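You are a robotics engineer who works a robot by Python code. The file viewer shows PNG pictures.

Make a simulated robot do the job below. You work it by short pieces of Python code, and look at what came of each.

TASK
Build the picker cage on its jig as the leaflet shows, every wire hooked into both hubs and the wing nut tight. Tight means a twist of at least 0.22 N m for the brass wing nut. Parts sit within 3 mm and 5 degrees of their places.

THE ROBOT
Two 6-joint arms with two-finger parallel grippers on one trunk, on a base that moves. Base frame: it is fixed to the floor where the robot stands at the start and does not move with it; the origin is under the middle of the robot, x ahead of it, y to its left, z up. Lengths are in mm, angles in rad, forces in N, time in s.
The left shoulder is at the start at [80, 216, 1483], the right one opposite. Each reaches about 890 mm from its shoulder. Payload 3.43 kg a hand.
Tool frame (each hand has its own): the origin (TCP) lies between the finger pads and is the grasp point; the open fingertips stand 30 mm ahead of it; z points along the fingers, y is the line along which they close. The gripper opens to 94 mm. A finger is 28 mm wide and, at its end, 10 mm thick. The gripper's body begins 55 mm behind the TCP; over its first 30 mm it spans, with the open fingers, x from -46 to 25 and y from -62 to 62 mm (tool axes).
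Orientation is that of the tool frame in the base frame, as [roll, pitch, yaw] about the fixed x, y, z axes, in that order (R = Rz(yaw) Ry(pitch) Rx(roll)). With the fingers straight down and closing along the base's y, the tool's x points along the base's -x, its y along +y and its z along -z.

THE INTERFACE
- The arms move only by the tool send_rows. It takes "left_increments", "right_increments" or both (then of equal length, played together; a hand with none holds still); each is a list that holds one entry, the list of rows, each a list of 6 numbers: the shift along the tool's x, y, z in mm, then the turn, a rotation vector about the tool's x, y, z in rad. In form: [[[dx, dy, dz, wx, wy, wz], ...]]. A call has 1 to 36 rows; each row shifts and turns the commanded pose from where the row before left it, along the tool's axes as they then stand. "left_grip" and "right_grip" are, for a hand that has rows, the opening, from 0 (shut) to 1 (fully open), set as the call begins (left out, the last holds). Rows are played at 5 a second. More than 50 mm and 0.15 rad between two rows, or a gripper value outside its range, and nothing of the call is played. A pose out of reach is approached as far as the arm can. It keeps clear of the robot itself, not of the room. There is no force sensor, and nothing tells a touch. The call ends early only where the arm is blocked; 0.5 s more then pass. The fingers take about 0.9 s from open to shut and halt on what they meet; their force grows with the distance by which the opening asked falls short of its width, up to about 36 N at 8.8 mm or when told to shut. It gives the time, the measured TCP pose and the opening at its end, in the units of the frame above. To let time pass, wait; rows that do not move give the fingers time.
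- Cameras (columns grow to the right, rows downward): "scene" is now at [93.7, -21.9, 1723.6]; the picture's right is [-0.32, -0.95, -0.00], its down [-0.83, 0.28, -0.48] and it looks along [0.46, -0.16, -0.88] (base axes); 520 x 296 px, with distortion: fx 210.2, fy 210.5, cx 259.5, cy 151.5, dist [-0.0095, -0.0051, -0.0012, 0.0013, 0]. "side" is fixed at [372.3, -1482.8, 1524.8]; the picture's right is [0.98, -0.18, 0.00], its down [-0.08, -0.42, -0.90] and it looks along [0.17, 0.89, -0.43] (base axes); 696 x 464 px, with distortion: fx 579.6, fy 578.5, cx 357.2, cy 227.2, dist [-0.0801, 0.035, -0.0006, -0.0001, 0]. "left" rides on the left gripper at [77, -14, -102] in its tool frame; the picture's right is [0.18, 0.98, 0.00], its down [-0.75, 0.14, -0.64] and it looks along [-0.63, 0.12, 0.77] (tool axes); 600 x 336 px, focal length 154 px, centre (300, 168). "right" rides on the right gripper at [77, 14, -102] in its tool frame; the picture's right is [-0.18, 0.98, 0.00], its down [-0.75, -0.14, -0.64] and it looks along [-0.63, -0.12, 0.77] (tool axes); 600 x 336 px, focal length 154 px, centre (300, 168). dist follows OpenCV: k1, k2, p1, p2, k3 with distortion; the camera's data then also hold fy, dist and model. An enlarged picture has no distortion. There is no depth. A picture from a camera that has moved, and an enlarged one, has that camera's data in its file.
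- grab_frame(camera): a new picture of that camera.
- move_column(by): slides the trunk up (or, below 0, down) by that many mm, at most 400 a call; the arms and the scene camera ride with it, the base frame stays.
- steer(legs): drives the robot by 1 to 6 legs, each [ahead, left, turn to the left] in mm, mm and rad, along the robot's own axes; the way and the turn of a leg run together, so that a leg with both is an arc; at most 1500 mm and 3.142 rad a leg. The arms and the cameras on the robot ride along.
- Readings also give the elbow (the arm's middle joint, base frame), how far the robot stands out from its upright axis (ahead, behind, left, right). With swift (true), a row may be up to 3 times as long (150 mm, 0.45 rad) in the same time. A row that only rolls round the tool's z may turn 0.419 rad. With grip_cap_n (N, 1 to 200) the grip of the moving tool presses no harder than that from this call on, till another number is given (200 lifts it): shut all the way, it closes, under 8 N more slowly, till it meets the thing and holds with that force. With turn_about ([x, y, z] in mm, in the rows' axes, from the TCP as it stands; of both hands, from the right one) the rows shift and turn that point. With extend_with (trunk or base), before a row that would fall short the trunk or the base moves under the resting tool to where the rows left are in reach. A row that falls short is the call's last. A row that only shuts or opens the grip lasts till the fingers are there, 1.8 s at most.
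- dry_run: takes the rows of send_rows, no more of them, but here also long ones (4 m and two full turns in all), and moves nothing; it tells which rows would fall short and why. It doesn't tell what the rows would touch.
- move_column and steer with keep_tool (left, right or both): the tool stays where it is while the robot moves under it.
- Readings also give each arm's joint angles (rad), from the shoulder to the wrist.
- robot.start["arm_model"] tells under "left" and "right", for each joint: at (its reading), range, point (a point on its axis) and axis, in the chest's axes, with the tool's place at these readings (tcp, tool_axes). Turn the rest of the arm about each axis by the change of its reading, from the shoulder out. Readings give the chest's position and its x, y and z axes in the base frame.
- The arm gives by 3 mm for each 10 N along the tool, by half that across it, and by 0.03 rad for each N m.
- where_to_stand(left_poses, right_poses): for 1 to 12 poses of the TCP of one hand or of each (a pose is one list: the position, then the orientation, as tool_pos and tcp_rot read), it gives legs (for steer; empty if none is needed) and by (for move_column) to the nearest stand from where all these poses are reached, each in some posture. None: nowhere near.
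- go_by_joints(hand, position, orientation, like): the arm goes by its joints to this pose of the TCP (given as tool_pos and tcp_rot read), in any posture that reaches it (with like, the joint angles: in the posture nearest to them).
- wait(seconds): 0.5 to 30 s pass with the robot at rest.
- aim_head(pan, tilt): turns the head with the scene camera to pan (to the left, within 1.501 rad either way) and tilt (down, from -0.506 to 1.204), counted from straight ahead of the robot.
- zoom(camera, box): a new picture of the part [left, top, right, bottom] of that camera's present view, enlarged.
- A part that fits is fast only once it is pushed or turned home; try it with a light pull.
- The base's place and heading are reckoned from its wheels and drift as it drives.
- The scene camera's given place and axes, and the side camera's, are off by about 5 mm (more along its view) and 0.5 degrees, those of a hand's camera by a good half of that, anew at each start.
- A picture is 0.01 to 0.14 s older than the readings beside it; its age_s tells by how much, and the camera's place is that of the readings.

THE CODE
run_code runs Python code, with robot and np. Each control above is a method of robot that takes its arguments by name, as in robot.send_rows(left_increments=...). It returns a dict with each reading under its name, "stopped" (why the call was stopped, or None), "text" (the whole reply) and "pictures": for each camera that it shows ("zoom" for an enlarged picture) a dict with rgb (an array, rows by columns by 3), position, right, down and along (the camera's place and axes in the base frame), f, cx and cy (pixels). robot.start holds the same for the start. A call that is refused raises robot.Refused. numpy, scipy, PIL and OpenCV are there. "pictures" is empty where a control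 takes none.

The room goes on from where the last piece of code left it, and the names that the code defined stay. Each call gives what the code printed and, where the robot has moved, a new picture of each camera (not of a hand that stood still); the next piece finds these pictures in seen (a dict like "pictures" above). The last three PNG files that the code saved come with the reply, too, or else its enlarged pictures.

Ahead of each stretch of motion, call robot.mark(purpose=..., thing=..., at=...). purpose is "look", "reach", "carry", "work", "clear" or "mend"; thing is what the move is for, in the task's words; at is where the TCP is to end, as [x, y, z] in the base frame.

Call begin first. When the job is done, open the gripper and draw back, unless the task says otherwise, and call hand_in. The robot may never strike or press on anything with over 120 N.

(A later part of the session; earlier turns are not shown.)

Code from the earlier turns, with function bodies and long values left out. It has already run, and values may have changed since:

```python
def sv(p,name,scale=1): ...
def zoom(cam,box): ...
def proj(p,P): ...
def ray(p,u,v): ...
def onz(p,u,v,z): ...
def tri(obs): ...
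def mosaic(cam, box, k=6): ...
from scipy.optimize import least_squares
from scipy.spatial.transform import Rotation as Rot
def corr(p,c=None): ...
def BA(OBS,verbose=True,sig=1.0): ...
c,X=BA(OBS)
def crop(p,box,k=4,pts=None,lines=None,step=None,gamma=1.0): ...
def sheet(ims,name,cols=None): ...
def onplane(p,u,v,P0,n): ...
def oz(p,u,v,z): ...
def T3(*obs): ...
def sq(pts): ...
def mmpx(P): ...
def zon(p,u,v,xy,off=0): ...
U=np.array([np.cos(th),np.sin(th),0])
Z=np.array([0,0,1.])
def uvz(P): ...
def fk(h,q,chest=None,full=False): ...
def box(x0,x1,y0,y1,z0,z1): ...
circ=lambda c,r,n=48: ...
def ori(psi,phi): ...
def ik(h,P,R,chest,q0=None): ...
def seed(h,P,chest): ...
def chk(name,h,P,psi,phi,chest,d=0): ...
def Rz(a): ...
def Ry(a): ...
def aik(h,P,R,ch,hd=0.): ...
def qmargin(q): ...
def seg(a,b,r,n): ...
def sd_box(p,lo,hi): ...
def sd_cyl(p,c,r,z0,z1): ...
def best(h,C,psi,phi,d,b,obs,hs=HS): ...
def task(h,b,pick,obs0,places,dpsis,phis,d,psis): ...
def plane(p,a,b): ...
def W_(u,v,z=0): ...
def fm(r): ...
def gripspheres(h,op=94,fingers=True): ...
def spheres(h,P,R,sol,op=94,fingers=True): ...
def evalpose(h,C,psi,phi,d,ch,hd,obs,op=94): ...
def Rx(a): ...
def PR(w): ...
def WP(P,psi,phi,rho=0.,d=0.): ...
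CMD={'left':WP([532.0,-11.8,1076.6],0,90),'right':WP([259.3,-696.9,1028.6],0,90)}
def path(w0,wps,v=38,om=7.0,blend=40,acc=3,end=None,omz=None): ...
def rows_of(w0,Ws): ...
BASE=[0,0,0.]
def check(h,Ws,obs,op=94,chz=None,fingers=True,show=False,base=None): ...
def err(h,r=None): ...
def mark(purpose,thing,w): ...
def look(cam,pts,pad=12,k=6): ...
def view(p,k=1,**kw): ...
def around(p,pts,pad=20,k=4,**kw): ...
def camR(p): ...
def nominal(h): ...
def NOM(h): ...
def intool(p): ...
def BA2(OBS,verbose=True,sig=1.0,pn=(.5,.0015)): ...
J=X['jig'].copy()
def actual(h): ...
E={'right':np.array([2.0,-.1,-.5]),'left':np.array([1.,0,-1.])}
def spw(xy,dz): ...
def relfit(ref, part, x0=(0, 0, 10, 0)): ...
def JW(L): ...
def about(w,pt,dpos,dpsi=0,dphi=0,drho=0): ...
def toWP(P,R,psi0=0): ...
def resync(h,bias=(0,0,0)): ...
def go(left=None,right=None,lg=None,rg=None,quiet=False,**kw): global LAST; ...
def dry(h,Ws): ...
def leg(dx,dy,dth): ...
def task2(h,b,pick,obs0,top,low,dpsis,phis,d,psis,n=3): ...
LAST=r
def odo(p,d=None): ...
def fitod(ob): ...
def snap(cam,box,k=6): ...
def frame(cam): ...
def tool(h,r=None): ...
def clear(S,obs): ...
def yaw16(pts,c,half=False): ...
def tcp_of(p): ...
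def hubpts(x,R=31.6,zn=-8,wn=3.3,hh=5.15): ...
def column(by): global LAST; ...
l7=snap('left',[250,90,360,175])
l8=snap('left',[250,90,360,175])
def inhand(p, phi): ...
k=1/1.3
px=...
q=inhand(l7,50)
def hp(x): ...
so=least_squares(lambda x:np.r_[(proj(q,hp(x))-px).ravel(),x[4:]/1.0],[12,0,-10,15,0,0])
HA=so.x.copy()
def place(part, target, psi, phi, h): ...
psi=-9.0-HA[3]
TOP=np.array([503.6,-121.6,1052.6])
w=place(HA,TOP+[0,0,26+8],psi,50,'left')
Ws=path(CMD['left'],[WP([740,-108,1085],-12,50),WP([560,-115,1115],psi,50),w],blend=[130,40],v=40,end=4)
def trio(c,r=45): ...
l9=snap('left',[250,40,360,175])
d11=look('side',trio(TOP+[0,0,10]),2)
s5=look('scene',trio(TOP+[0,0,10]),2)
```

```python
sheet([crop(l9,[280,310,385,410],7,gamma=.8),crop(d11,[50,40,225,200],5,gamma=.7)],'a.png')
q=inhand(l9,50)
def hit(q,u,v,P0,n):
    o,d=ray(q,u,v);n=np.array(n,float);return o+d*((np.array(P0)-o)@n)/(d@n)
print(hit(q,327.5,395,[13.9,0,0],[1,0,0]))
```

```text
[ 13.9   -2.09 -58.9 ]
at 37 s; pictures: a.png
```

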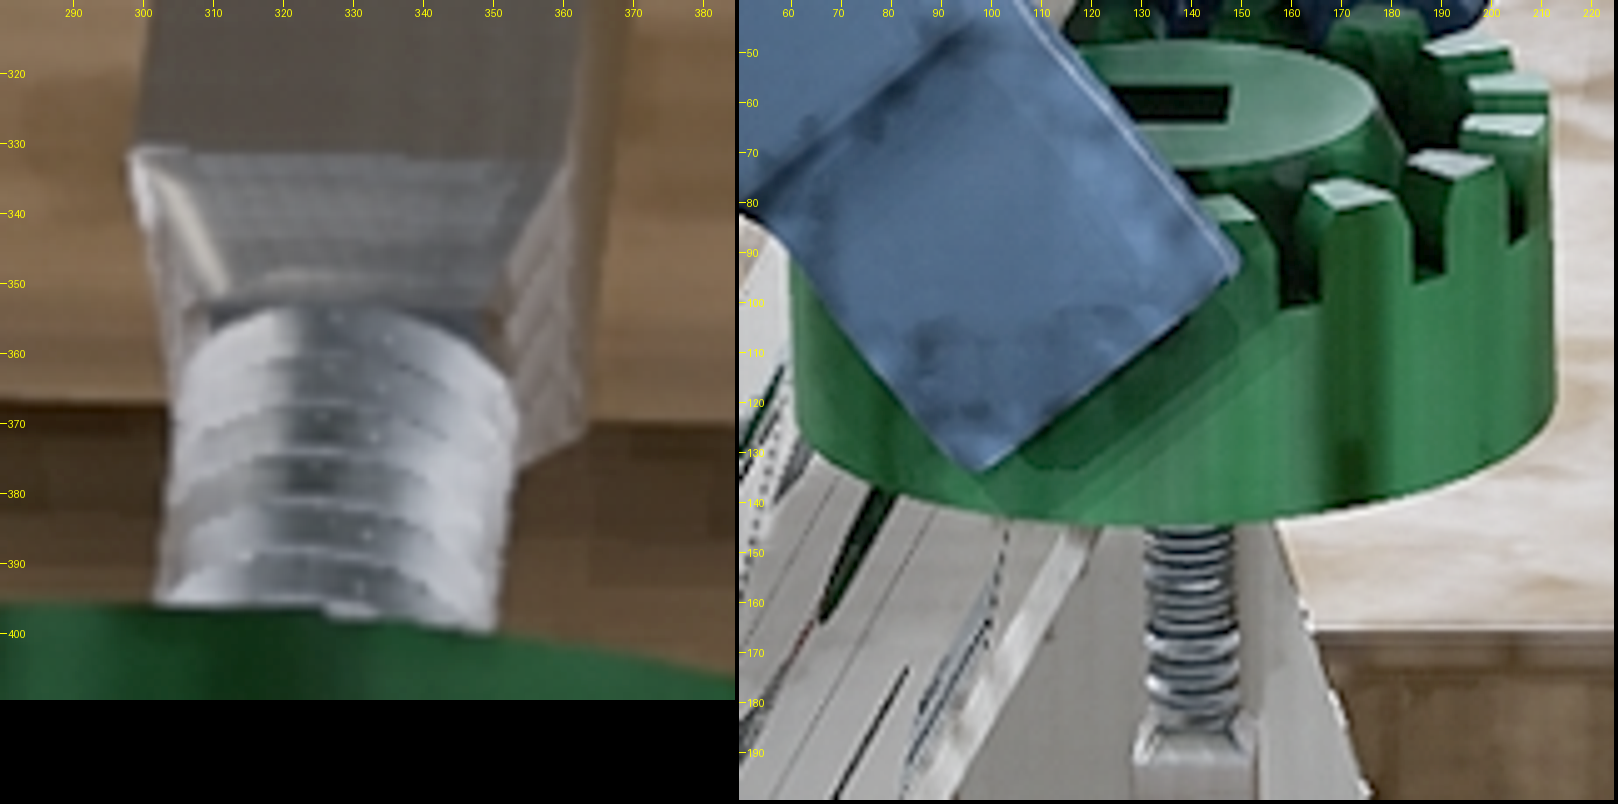

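```python
def sqres(x):
    L=np.array([[-5,-5,0],[-5,5,0],[5,5,0]])@Rz(np.radians(x[3])).T+x[:3]
    return np.r_[(proj(q,L)-[(298,330.5),(360.7,332.3),(362.7,371.5)]).ravel(),(x[0]-14.7)/.3]
so=least_squares(sqres,[14,-2,-69,14.5]);print(so.x,so.fun,HA)
w=CMD['left'].copy();w[:3]+=[.73,-2.8,-3]
w2=w.copy();w2[2]-=21
go(left=np.vstack([path(CMD['left'],[w],v=3,acc=1),path(w,[w2],v=6,acc=1)]))
print(actual('left'))
l10=snap('left',[250,40,360,175]);d12=look('side',trio(TOP+[0,0,10]),2)
sheet([view(l10,1.2,gamma=.6),crop(d12,[50,70,225,260],5,gamma=.7)],'a.png',2)
```

```text
[ 14.67  -2.25 -67.35  14.25] [ 0.42 -0.04 -0.44  0.41  0.01 -0.39 -0.09] [ 12.9    0.11 -11.62  14.49  -0.19  -0.23]
left t 38.0 cmd [ 493.26 -119.35 1074.82  -23.49   50.      0.  ] err [-1.07  0.19  1.98] [ 0.07  0.1  -0.19] grip 64.1 q [-0.9  -0.44  0.    2.34 -0.41 -1.34  0.62] chest [162.6, -100.5, 1506.6]
(array([-1.07,  0.19,  1.98,  0.07,  0.1 , -0.19]), array([-0.13,  1.14, -1.38, -0.12,  0.14, -0.01]))
at 38 s; pictures: scene, left, side, a.png
```

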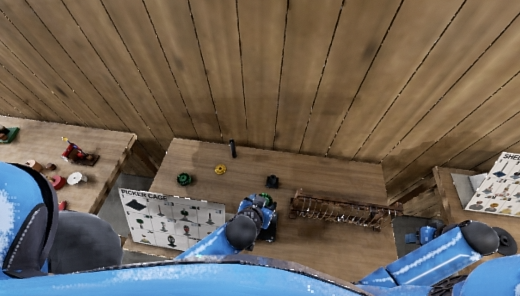

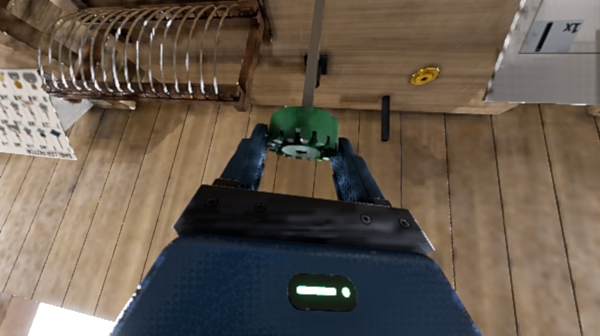

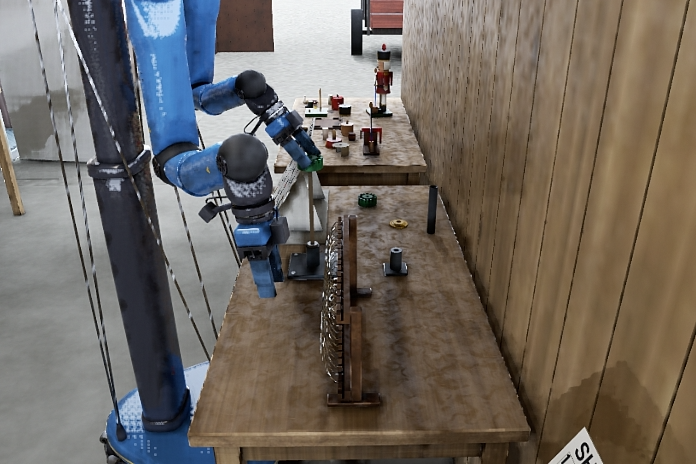

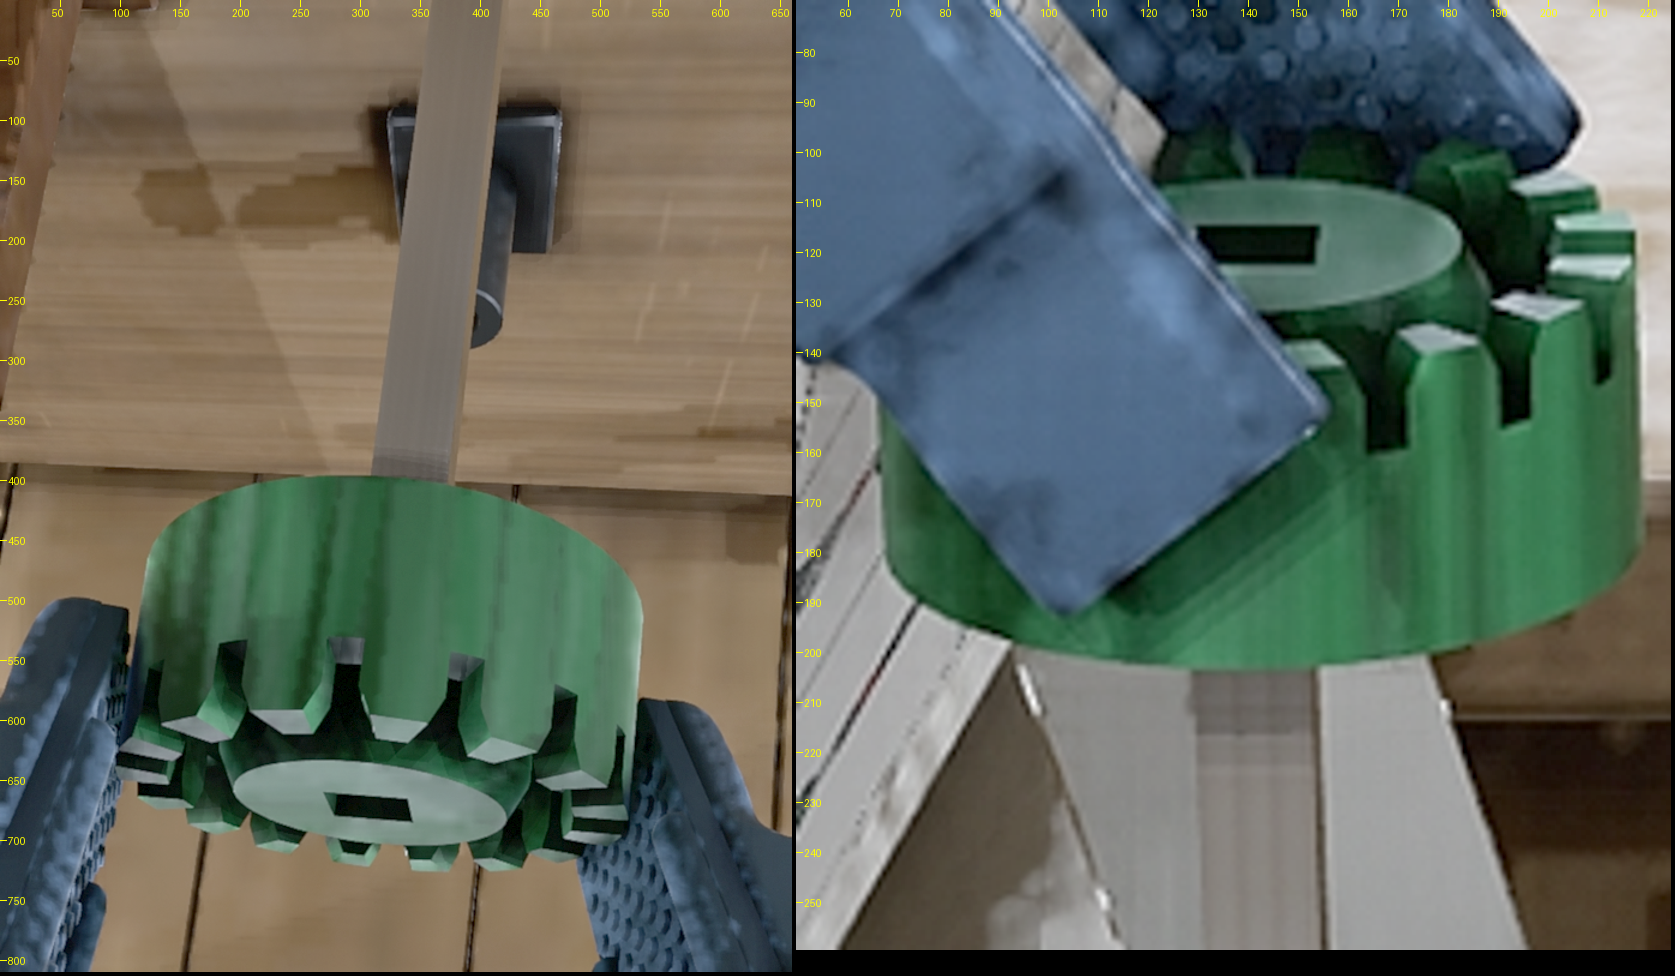

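```python
w=CMD['left'].copy();w[:3]+=-.6*U-16*Z;w[3]-=.2
go(left=path(CMD['left'],[w],v=4,acc=1))
print(actual('left'))
d13=look('side',trio(TOP+[0,0,10]),2);l11=snap('left',[250,40,360,175])
sheet([view(l11,1.,gamma=.6),crop(d13,[50,90,225,290],4,gamma=.7)],'a.png',2)
```

```text
left t 39.4 cmd [ 492.66 -119.26 1058.82  -23.69   50.      0.  ] err [-0.28  0.5  -0.12] [0.03 0.12 0.09] grip 64.1 q [-0.9  -0.45  0.    2.3  -0.41 -1.29  0.65] chest [162.7, -100.5, 1506.6]
(array([-0.28,  0.5 , -0.12,  0.03,  0.12,  0.09]), array([-1.95,  1.04, -0.26, -0.02,  0.06,  0.11]))
at 39 s; pictures: scene, left, side, a.png
```

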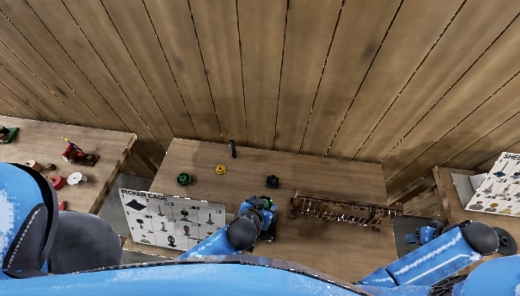

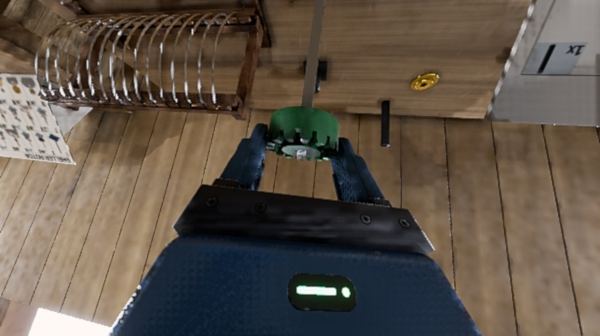

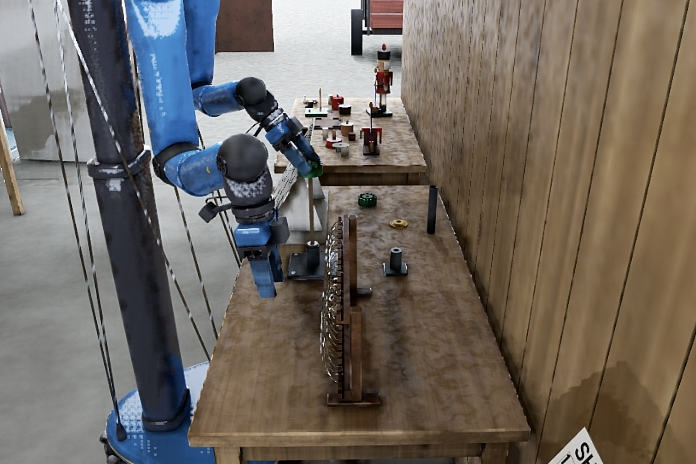

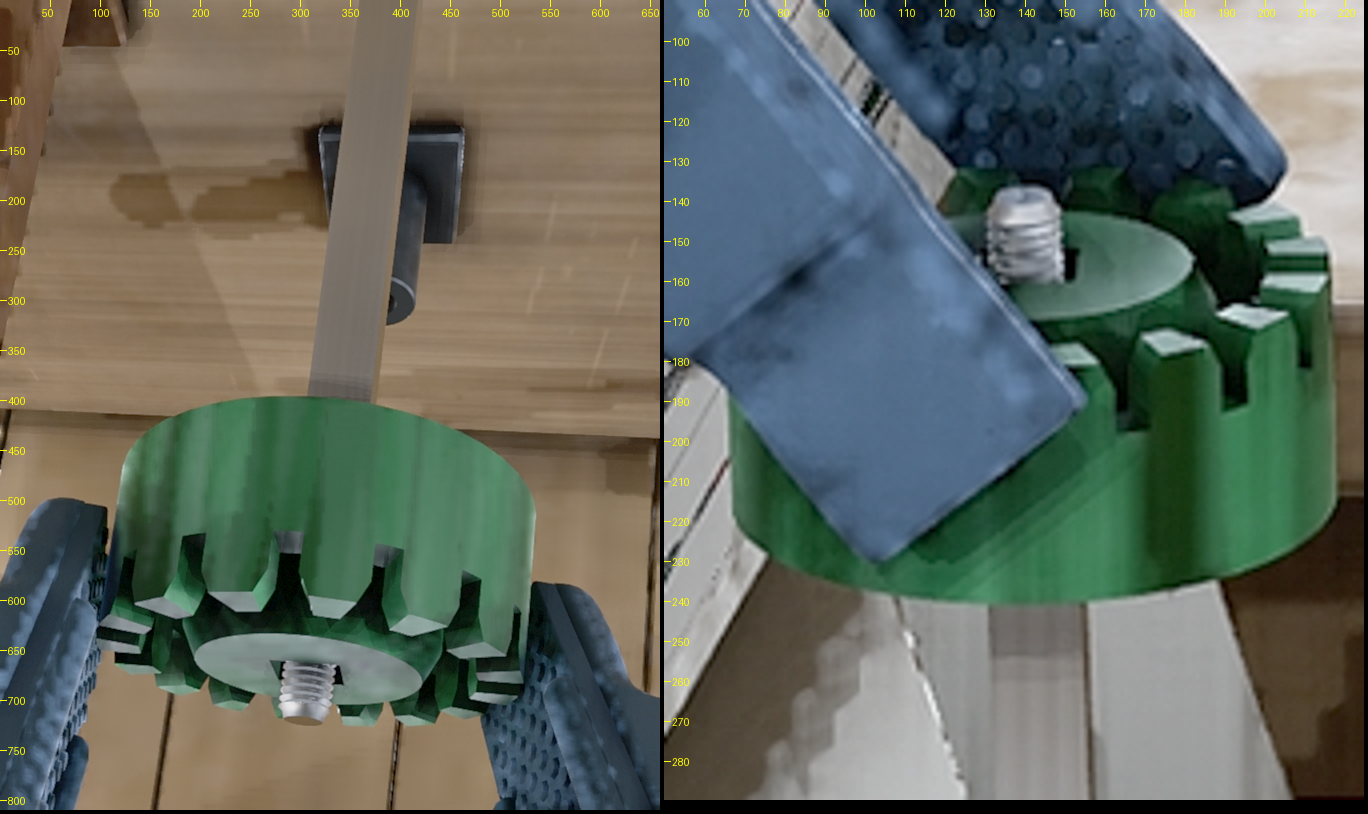

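```python
w=CMD['left'].copy();w[:3]+=[0,-1.1,-180]
Ws=path(CMD['left'],[w],v=14,acc=2);check('left',Ws,['sp1'],op=64,fingers=False)
go(left=Ws)
print(actual('left'))
d14=snap('side',[270,150,350,277]);l12=snap('left',[250,40,360,175])
sheet([view(l12,1.,gamma=.6),view(d14,1.3,gamma=.7)],'a.png',2)
```

```text
left 14 rows; clearance 23 to sp1 at row 13; joint margin 0.29 at row 0; max dq 0.05 end q [-0.91 -0.39  0.    1.69 -0.57 -0.79  0.95]
left t 42.6 cmd [ 492.66 -120.36  878.82  -23.69   50.      0.  ] err [-1.37  2.7  -1.22] [0.2  0.17 0.2 ] grip 64.1 q [-0.91 -0.39  0.    1.68 -0.58 -0.8   0.95] chest [164.5, -99.8, 1506.5]
(array([-1.37,  2.7 , -1.22,  0.2 ,  0.17,  0.2 ]), array([-1.12,  2.48, -1.68,  0.15,  0.11,  0.19]))
at 43 s; pictures: scene, left, side, a.png
```

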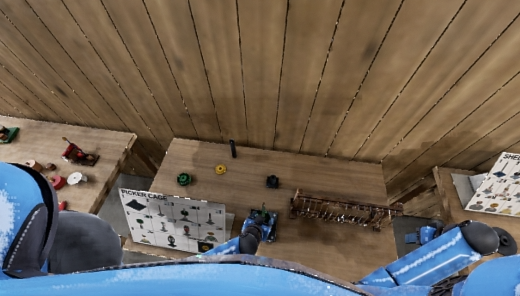

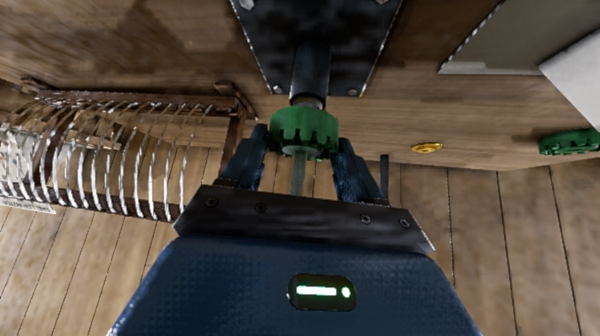

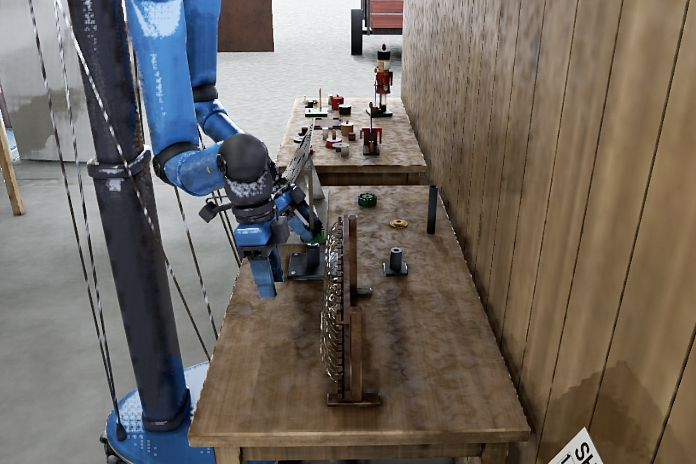

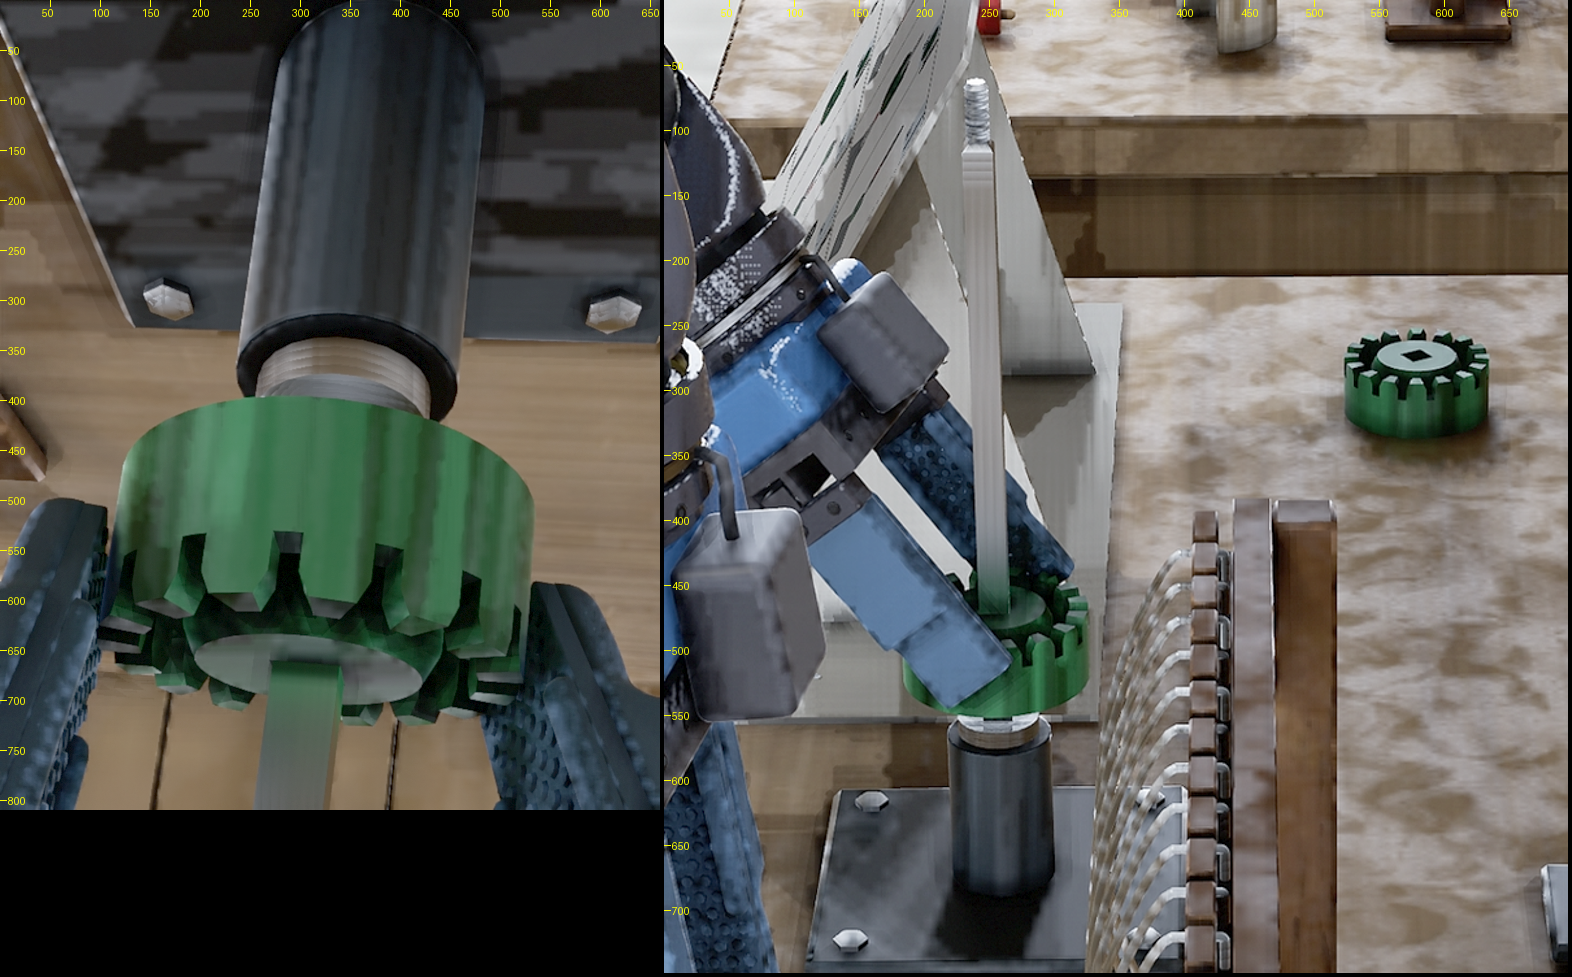

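```python
w=CMD['left'].copy();w[:3]+=[0,.7,-19.3]
mark('work','hub',w)
go(left=path(CMD['left'],[w],v=6,acc=1,end=3))
print(actual('left'))
d15=snap('side',[270,200,350,277]);l13=snap('left',[250,40,360,175])
sheet([view(l13,1.,gamma=.6),crop(d15,[150,120,360,330],4,gamma=.7)],'a.png',2)
ch=[*BASE[:2],1506.5]
for hh in (85,100,115):
    for phi in (40,44):
        print(hh,phi,'pick',[(psi,str(evalpose('left',[877.8,28.5,750+hh],psi,phi,24,ch,BASE[2],['sp1'])[1]).replace('np.float64','')) for psi in (-30,-15,0,10,20)])
        print('      top',[(psi,str(evalpose('left',[*J[:2],1061+hh],psi,phi,24,ch,BASE[2],[])[1]).replace('np.float64','')) for psi in (-20,0,20,40)])
```

```text
left t 43.8 cmd [ 492.66 -119.66  859.52  -23.69   50.      0.  ] err [-1.38  0.2   2.08] [ 0.26 -0.23  0.22] grip 64.1 q [-0.91 -0.37  0.    1.62 -0.61 -0.76  1.  ] chest [164.1, -99.5, 1506.6]
(array([-1.38,  0.2 ,  2.08,  0.26, -0.23,  0.22]), array([ 0.06,  1.18,  1.86,  0.23, -0.18,  0.26]))
85 40 pick [(-30, 'None'), (-15, 'None'), (0, 'None'), (10, 'None'), (20, 'None')]
      top [(-20, 'None'), (0, "((0.15), 234, 'leaf')"), (20, 'None'), (40, 'None')]
85 44 pick [(-30, 'None'), (-15, 'None'), (0, 'None'), (10, "((0.15), 65, 'leaf')"), (20, 'None')]
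      top [(-20, 'None'), (0, "((0.13), 231, 'leaf')"), (20, 'None'), (40, 'None')]
100 40 pick [(-30, "((0.23), 57, 'leaf')"), (-15, 'None'), (0, 'None'), (10, "((0.34), 46, 'leaf')"), (20, "((0.1), 72, 'leaf')")]
      top [(-20, 'None'), (0, "((0.12), 234, 'leaf')"), (20, 'None'), (40, 'None')]
100 44 pick [(-30, "((0.28), 63, 'leaf')"), (-15, "((0.44), 45, 'leaf')"), (0, "((0.45), 45, 'leaf')"), (10, "((0.37), 54, 'leaf')"), (20, "((0.2), 75, 'leaf')")]
      top [(-20, 'None'), (0, 'None'), (20, 'None'), (40, 'None')]
115 40 pick [(-30, "((0.42), 50, 'leaf')"), (-15, "((0.55), 36, 'leaf')"), (0, "((0.55), 36, 'leaf')"), (10, "((0.49), 43, 'leaf')"), (20, "((0.35), 59, 'leaf')")]
      top [(-20, 'None'), (0, 'None'), (20, 'None'), (40, 'None')]
115 44 pick [(-30, "((0.45), 58, 'leaf')"), (-15, "((0.56), 45, 'leaf')"), (0, "((0.57), 45, 'leaf')"), (10, "((0.51), 52, 'leaf')"), (20, "((0.39), 66, 'leaf')")]
      top [(-20, 'None'), (0, 'None'), (20, 'None'), (40, 'None')]
at 44 s; pictures: scene, left, side, a.png
```

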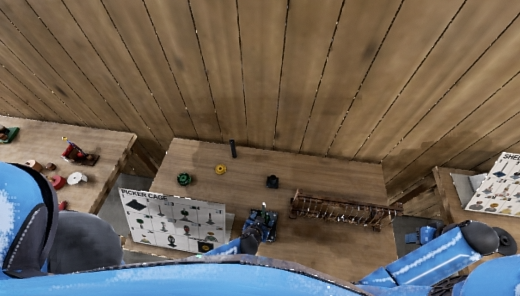

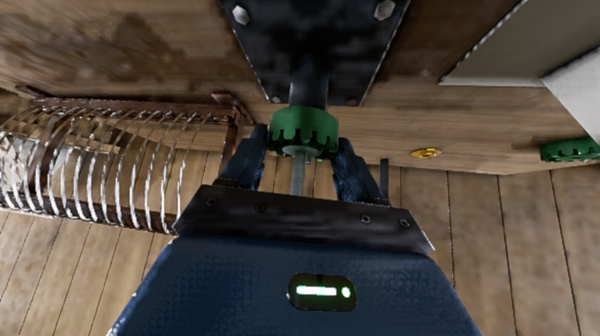

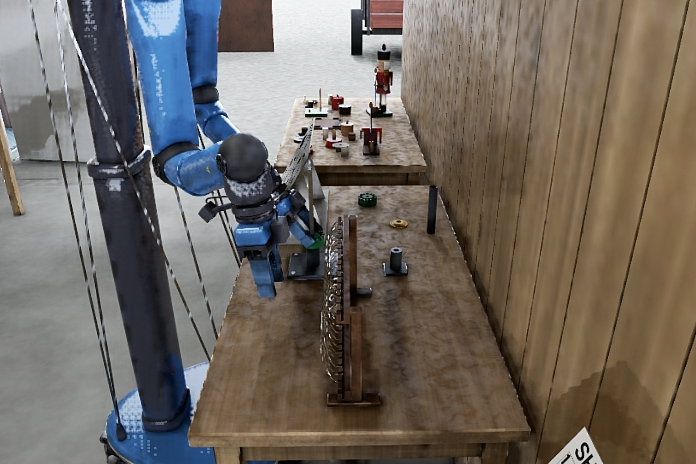

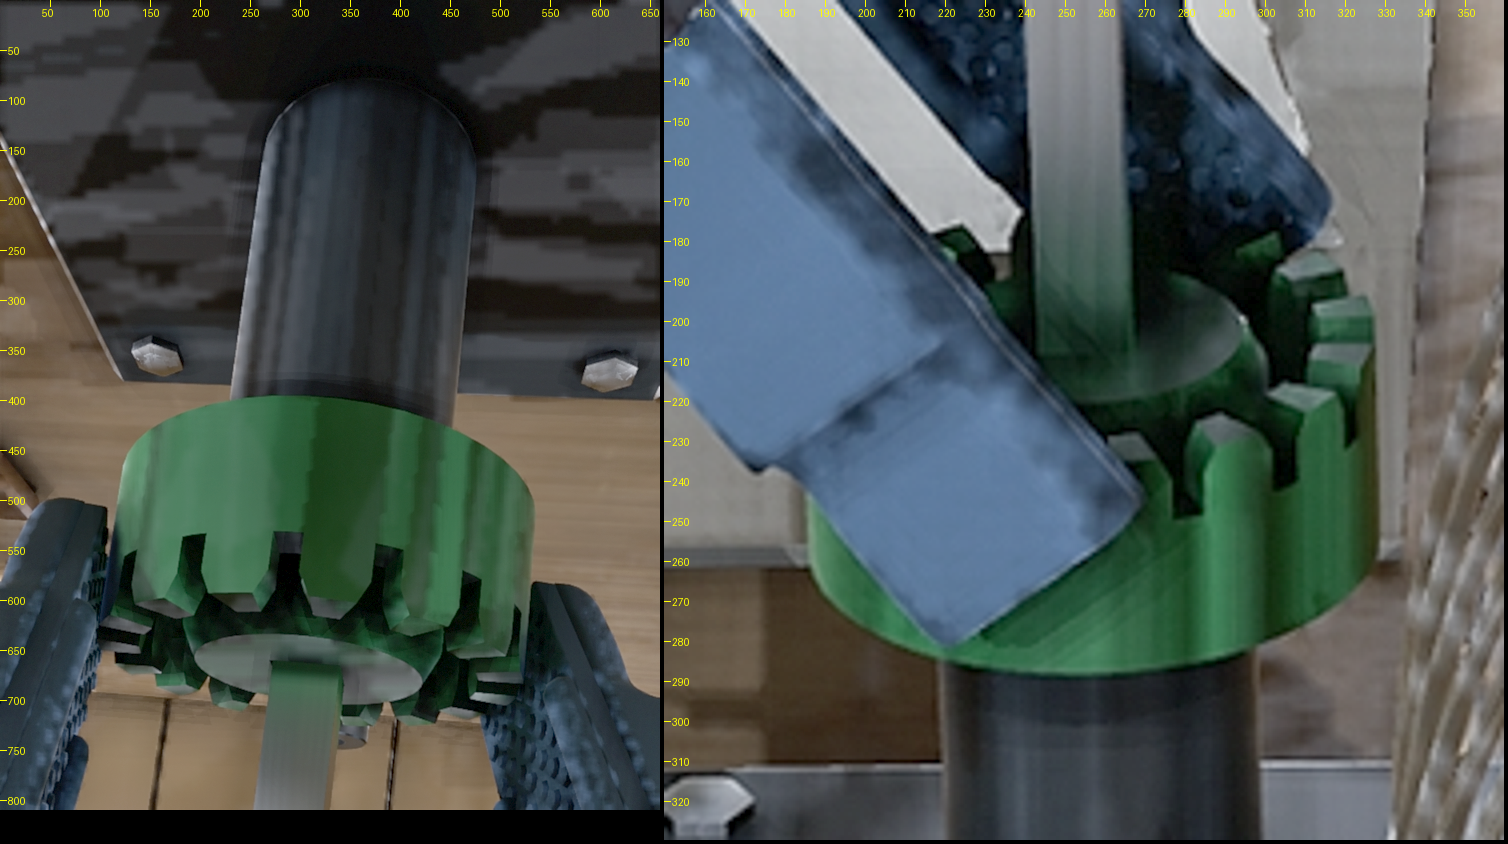

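```python
w=CMD['left'].copy();w[2]+=2
mark('clear','hub',[480,-114,1100])
go(left=[w],lg=80)
SL=np.array([877.8,28.5,0]);E['left']=np.array([-.8,1.0,-.4])
gS=WP(SL+[0,0,846]-E['left'],8,42,d=23.5);preS=gS.copy();preS[:3]+=-42*np.array([np.cos(np.radians(8)),np.sin(np.radians(8)),0])+[0,0,22]
a=WP(w[:3]+[-13,6,30],-23.7,50);b=WP([484,-113,1112],-20,50);c_=WP([700,-20,1100],0,45)
Ws=path(w,[a,b,c_,preS],blend=[20,45,130],v=42,end=4);check('left',Ws,['sp1','sl0'],op=80,show=True);check('left',[preS,gS],['sp1'],op=50);print(dry('left',Ws))
```

```text
left t 44.7 cmd [ 492.66 -119.66  861.52  -23.69   50.      0.  ] err [-1.58 -0.4  -1.32] [-0.26 -0.32  0.18] grip 80.1 q [-0.91 -0.37  0.    1.61 -0.61 -0.74  1.01] chest [164.1, -100.1, 1506.7]
0 [ 487.44 -117.25  873.57  -23.69   50.      0.  ] [-0.92 -0.4   0.    1.67 -0.59 -0.79  0.99] 29 sp1
1 [ 480.64 -114.    899.08  -23.54   50.      0.  ] [-0.95 -0.44  0.    1.78 -0.57 -0.86  0.96] 32 sp1
2 [ 480.6  -113.52  939.1   -22.9    50.      0.  ] [-0.95 -0.47  0.    1.93 -0.53 -0.97  0.9 ] 33 sp1
3 [ 481.39 -113.4   979.15  -22.23   50.      0.  ] [-0.96 -0.48  0.    2.07 -0.5  -1.08  0.85] 32 sp1
4 [ 482.17 -113.28 1019.21  -21.56   50.      0.  ] [-0.96 -0.48  0.    2.19 -0.48 -1.2   0.8 ] 31 sp1
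5 [ 482.96 -113.16 1059.26  -20.89   50.      0.  ] [-0.96 -0.47  0.    2.31 -0.47 -1.32  0.74] 31 sp1
6 [ 491.71 -109.6  1097.32  -19.5    49.82    0.  ] [-0.92 -0.43  0.    2.41 -0.45 -1.44  0.67] 30 sp1
7 [ 525.29  -95.22 1109.71  -16.18   49.04    0.  ] [-0.77 -0.39  0.    2.42 -0.41 -1.44  0.58] 31 sp1
8 [ 562.04  -79.4  1107.66  -12.77   48.19    0.  ] [-0.63 -0.35  0.    2.38 -0.37 -1.39  0.51] 51 sp1
9 [ 598.77  -63.6  1105.31   -9.38   47.34    0.  ] [-0.5  -0.29  0.    2.32 -0.33 -1.36  0.45] 78 sp1
10 [ 635.09  -48.24 1098.66   -6.08   46.5     0.  ] [-0.4  -0.24  0.    2.25 -0.31 -1.32  0.42] 76 sp1
11 [ 669.73  -34.03 1084.68   -3.05   45.68    0.  ] [-0.32 -0.18  0.    2.14 -0.3  -1.25  0.41] 74 sp1
12 [ 701.28  -21.59 1063.53   -0.42   44.93    0.  ] [-0.26 -0.13  0.    2.02 -0.31 -1.17  0.42] 74 leaf
13 [ 728.76  -11.27 1036.38    1.75   44.27    0.  ] [-0.21 -0.08  0.    1.88 -0.32 -1.07  0.44] 72 leaf
14 [ 752.     -3.04 1004.86    3.45   43.7     0.  ] [-0.18 -0.03  0.    1.73 -0.35 -0.96  0.48] 79 leaf
15 [771.74   3.51 970.63   4.79  43.2    0.  ] [-0.15  0.02  0.    1.56 -0.38 -0.84  0.54] 56 leaf
16 [790.93   9.79 936.03   6.08  42.72   0.  ] [-0.13  0.08  0.    1.37 -0.44 -0.72  0.61] 36 leaf
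17 [805.32  14.51 910.08   7.04  42.36   0.  ] [-0.12  0.15  0.    1.21 -0.51 -0.62  0.7 ] 25 leaf
18 [814.92  17.65 892.77   7.68  42.12   0.  ] [-0.11  0.2   0.    1.08 -0.57 -0.55  0.78] 21 leaf
19 [819.71  19.22 884.12   8.    42.     0.  ] [-0.1   0.22  0.    1.01 -0.62 -0.52  0.83] 20 leaf
left 20 rows; clearance 20 to leaf at row 19; joint margin 0.15 at row 7; max dq 0.19 end q [-0.1   0.22  0.    1.01 -0.62 -0.52  0.83]
left 2 rows; clearance 20 to leaf at row 0; joint margin 0.53 at row 1; max dq 0.44 end q [-0.07  0.45  0.    0.57 -0.9  -0.34  1.12]
every row is in reach
at 45 s; pictures: scene, left, side
```

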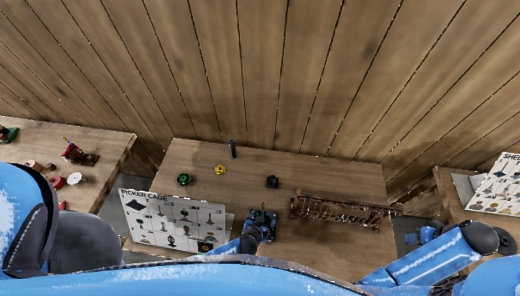

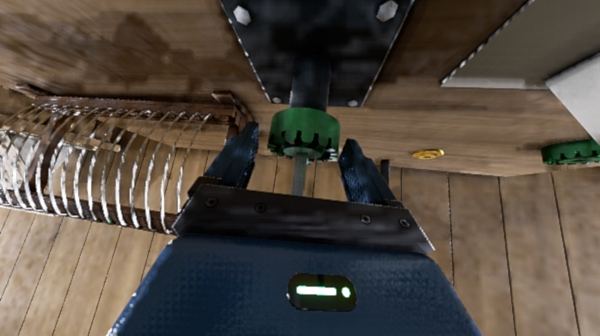

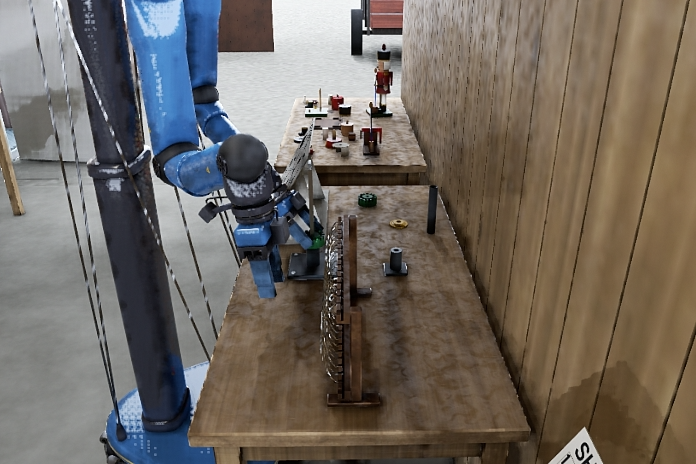

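```python
preS=gS.copy();preS[:3]+=-20*np.array([np.cos(np.radians(8)),np.sin(np.radians(8)),0])+[0,0,40]
Ws=path(w,[a,b,WP([745,-5,1100],2,44),preS],blend=[20,45,130],v=42,end=4);check('left',Ws,['sp1','sl0'],op=80)
mark('reach','sleeve',gS)
go(left=Ws)
print(actual('left'))
l14=snap('left',[240,0,370,150]);view(l14,1.2,gamma=.6,lines=[circ(X['sleeve'],12.5),circ([*SL[:2],750],12.5)]).save('a.png')
```

```text
left 20 rows; clearance 28 to sl0 at row 19; joint margin 0.15 at row 6; max dq 0.19 end q [-0.08  0.27  0.    1.01 -0.56 -0.54  0.75]
left t 49.2 cmd [841.5   22.29 902.12   8.    42.     0.  ] err [-1.83  0.16 -0.52] [ 0.   -0.19  0.03] grip 80.1 q [-0.08  0.26  0.    1.02 -0.56 -0.55  0.74] chest [164.3, -99.7, 1506.8]
(array([-1.83,  0.16, -0.52,  0.  , -0.19,  0.03]), array([-1.83,  0.65, -0.63, -0.  , -0.2 ,  0.11]))
at 49 s; pictures: scene, left, side, a.png
```

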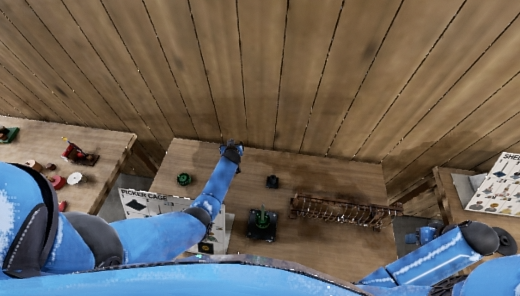

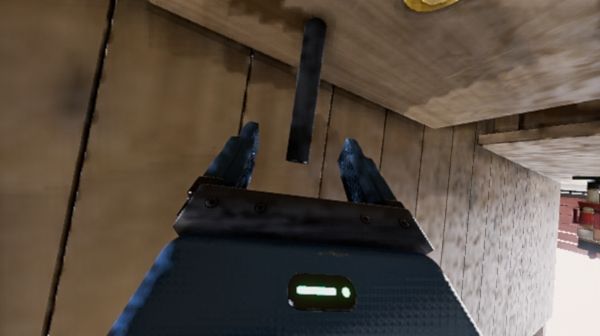

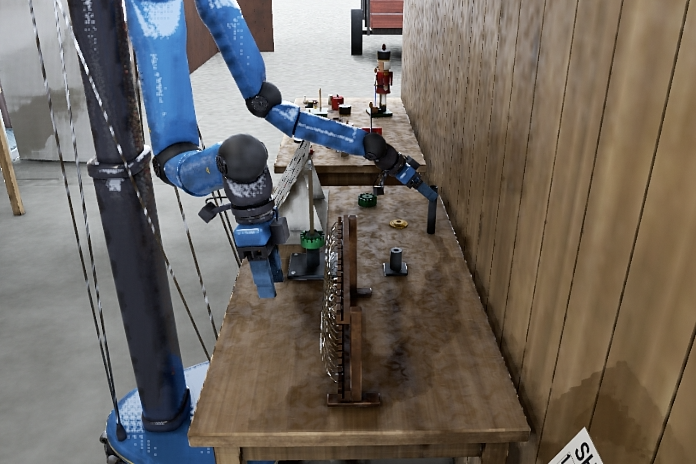

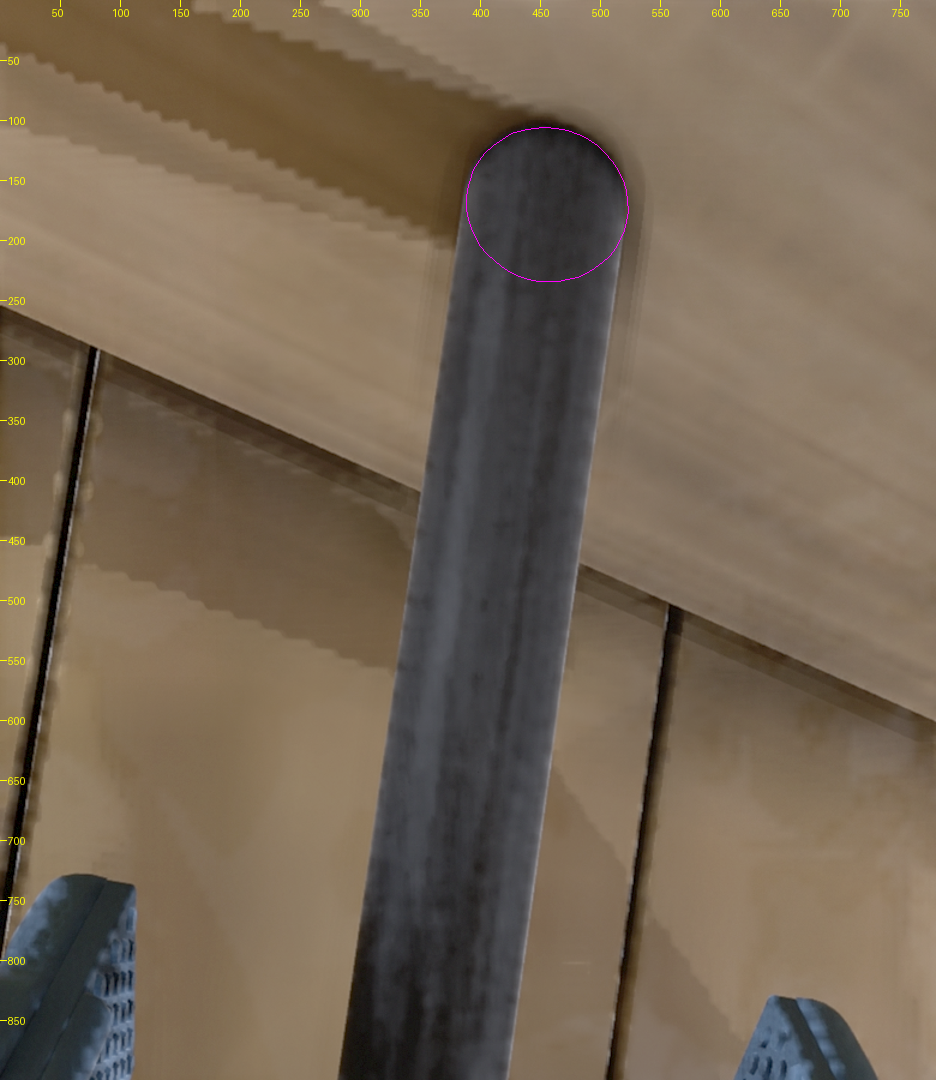

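```python
gS[:3]+=[.9,.3,0]
go(left=path(CMD['left'],[gS],v=18,acc=2),lg=42)
go(left=[gS],lg=0,grip_cap_n=25)
print(actual('left'))
l15=snap('left',[250,40,360,215]);d16=snap('side',[400,160,460,245])
sheet([view(l15,1,gamma=.5),crop(d16,[0,0,360,500],2,gamma=.6)],'a.png')
```

```text
left t 51.2 cmd [862.21  25.37 862.12   8.    42.     0.  ] err [-1.93  1.14 -1.12] [-0.34 -0.18  0.16] grip 47.6 q [-0.06  0.45  0.    0.57 -0.9  -0.34  1.12] chest [163.9, -99.7, 1506.8]
left t 52.7 cmd [862.21  25.37 862.12   8.    42.     0.  ] err [-1.93  0.74 -1.12] [ 0.19 -0.1   0.19] grip 23.2 q [-0.07  0.45  0.    0.57 -0.91 -0.34  1.13] chest [163.9, -99.8, 1506.8]
(array([-1.93,  0.74, -1.12,  0.19, -0.1 ,  0.19]), array([-1.38,  1.86, -0.77,  0.09, -0.2 ,  0.21]))
at 53 s; pictures: scene, left, side, a.png
```

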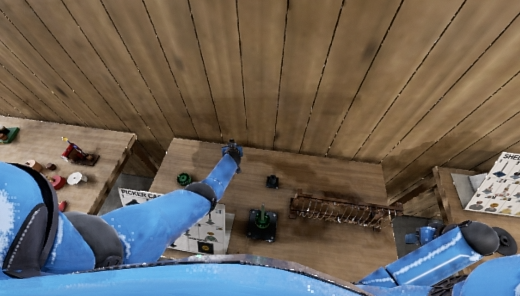

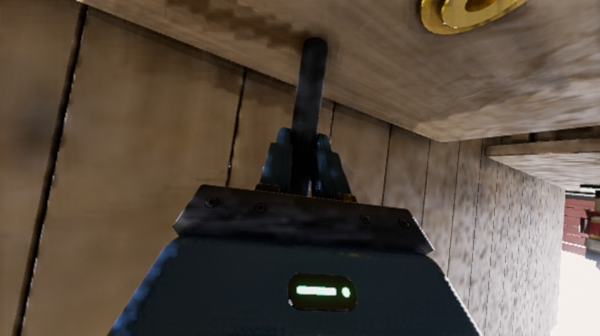

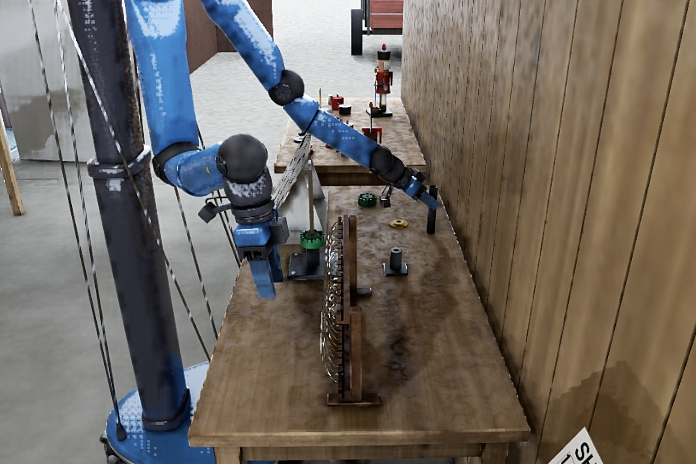

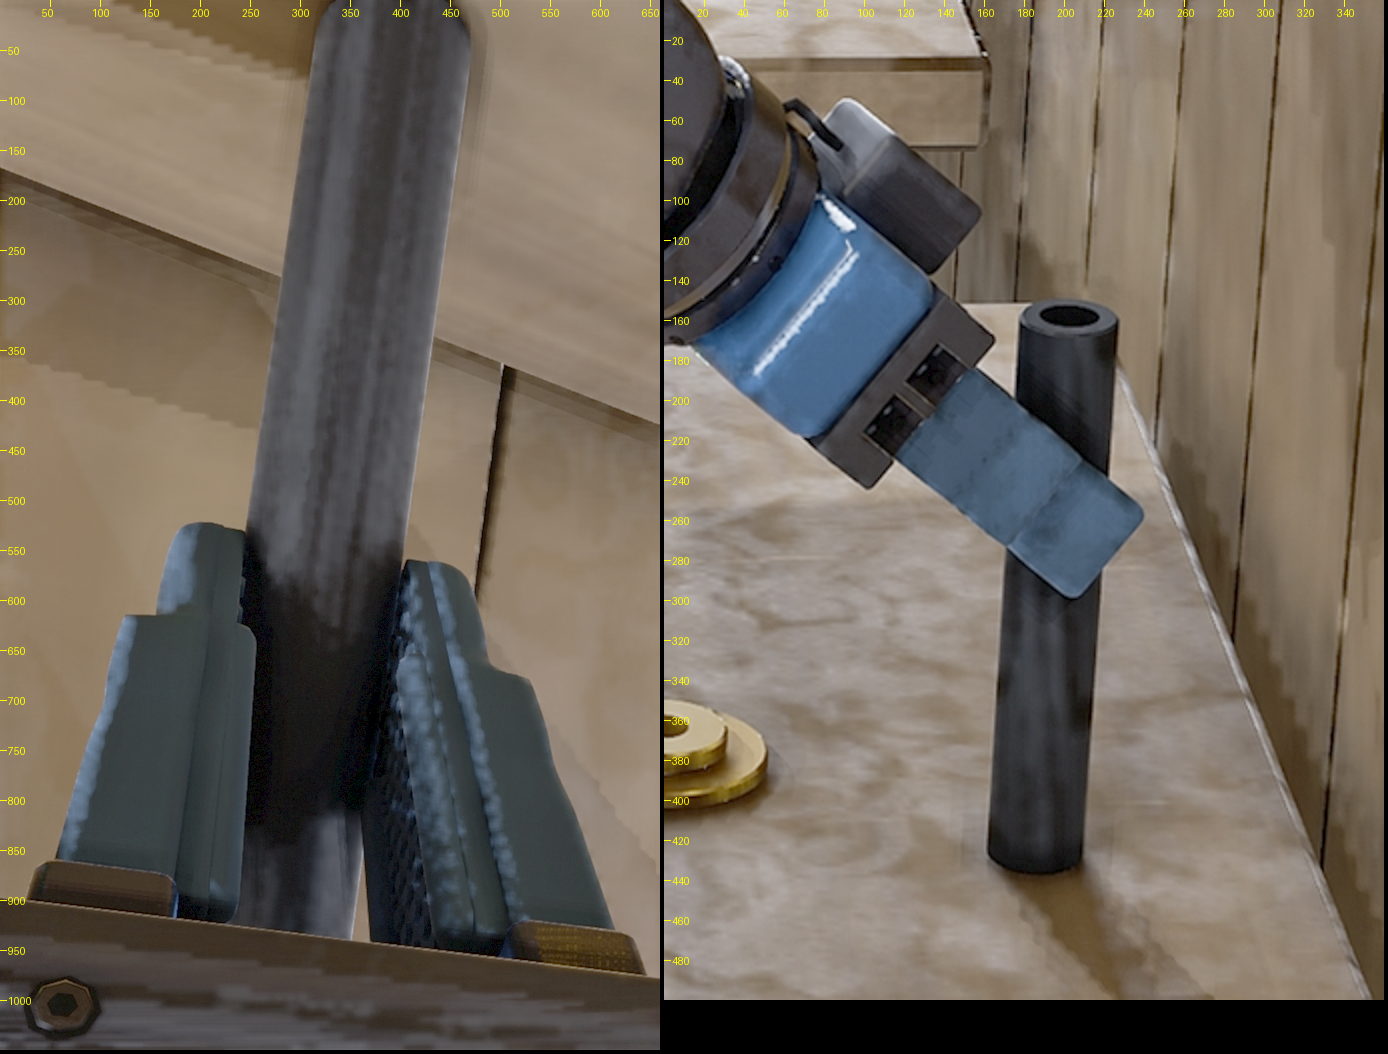

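```python
SV=np.array([17.6,0,-111.2]);E['left']=np.array([-.8,1.3,-.4])
TOP=np.array([502.8,-122.3,1052.6])
w=place(SV,TOP+[0,0,8],0,42,'left')
Ws=path(CMD['left'],[WP([850,22,960],8,42),WP([700,-40,1185],4,42),WP([530,-112,1180],0,42),w],blend=[60,130,30],v=42,end=4);check('left',Ws,['sp1'],op=25,show=True)
mark('carry','sleeve',[*w[:2],960])
go(left=Ws)
print(actual('left'))
l16=snap('left',[255,0,365,140]);d17=look('side',trio(TOP+[0,0,40],70),2)
sheet([view(l16,1.2,gamma=.55),crop(d17,[100,0,330,460],2.2,gamma=.7)],'a.png',2)
```

```text
0 [860.54  24.91 875.52   8.    42.     0.  ] [-0.07  0.4   0.    0.71 -0.73 -0.4   0.94] 46 leaf
1 [857.16  23.97 902.31   8.    42.     0.  ] [-0.07  0.32  0.    0.93 -0.57 -0.52  0.75] 45 leaf
2 [848.86  21.11 941.83   7.89  42.     0.  ] [-0.08  0.24  0.    1.17 -0.45 -0.67  0.62] 53 leaf
3 [834.38  15.46 979.2    7.57  42.     0.  ] [-0.1   0.18  0.    1.38 -0.4  -0.8   0.55] 64 leaf
4 [ 814.38    7.28 1013.43    7.05   42.      0.  ] [-0.13  0.12  0.    1.56 -0.38 -0.92  0.51] 78 leaf
5 [ 792.47   -1.78 1046.3     6.47   42.      0.  ] [-0.16  0.08  0.    1.72 -0.37 -1.04  0.49] 95 leaf
6 [ 770.55  -10.84 1079.17    5.88   42.      0.  ] [-0.2   0.04  0.    1.87 -0.37 -1.15  0.48] 113 leaf
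7 [ 747.11  -20.55 1110.75    5.26   42.      0.  ] [-0.25  0.01  0.    2.   -0.38 -1.26  0.47] 118 sp1
8 [ 720.35  -31.69 1139.01    4.57   42.      0.  ] [-0.31 -0.01  0.    2.12 -0.4  -1.37  0.47] 113 sp1
9 [ 689.72  -44.5  1162.15    3.8    42.      0.  ] [-0.38 -0.04  0.    2.23 -0.44 -1.47  0.48] 115 sp1
10 [ 655.16  -59.04 1177.22    2.96   42.      0.  ] [-0.49 -0.07  0.    2.33 -0.49 -1.55  0.52] 118 sp1
11 [ 618.26  -74.62 1182.41    2.08   42.      0.  ] [-0.61 -0.12  0.    2.39 -0.56 -1.61  0.58] 123 sp1
12 [ 580.95  -90.42 1181.5     1.2    42.      0.  ] [-0.76 -0.16  0.    2.43 -0.64 -1.66  0.67] 129 sp1
13 [ 543.55 -105.96 1180.12    0.36   42.      0.  ] [-0.92 -0.19  0.    2.45 -0.72 -1.73  0.76] 107 sp1
14 [ 514.94 -115.71 1177.09    0.04   42.      0.  ] [-1.04 -0.21  0.    2.45 -0.79 -1.78  0.84] 96 sp1
15 [ 495.66 -121.05 1173.91    0.     42.      0.  ] [-1.13 -0.22  0.    2.45 -0.83 -1.82  0.9 ] 92 sp1
16 [ 486.  -123.6 1172.2    0.    42.     0. ] [-1.17 -0.22  0.    2.45 -0.85 -1.84  0.92] 90 sp1
left 17 rows; clearance 45 to leaf at row 1; joint margin 0.11 at row 14; max dq 0.24 end q [-1.17 -0.22  0.    2.45 -0.85 -1.84  0.92]
Traceback (most recent call last):
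  File "code58", line 7, in <module>
    go(left=Ws)
    ~~^^^^^^^^^
  File "code33", line 20, in go
    if 'every row is in reach' not in d or 'short' in d: raise RuntimeError('dry run: '+d)
                                                         ^^^^^^^^^^^^^^^^^^^^^^^^^^^^^^^^^
RuntimeError: dry run: left hand would fall short: row 16, 17 (row 16: the arm would meet the robot's body; short by 10.0 mm and 0.0 rad; no clear posture reaches the last pose from here; it does with the base -100.0 mm ahead and 0.0 to the left; it does with the tool turned by [-0.175, 0.0, -0.192] rad about the base axes; with extend_with the robot looks for a place from which the rows are in reach)
at 53 s; pictures: scene, side
```

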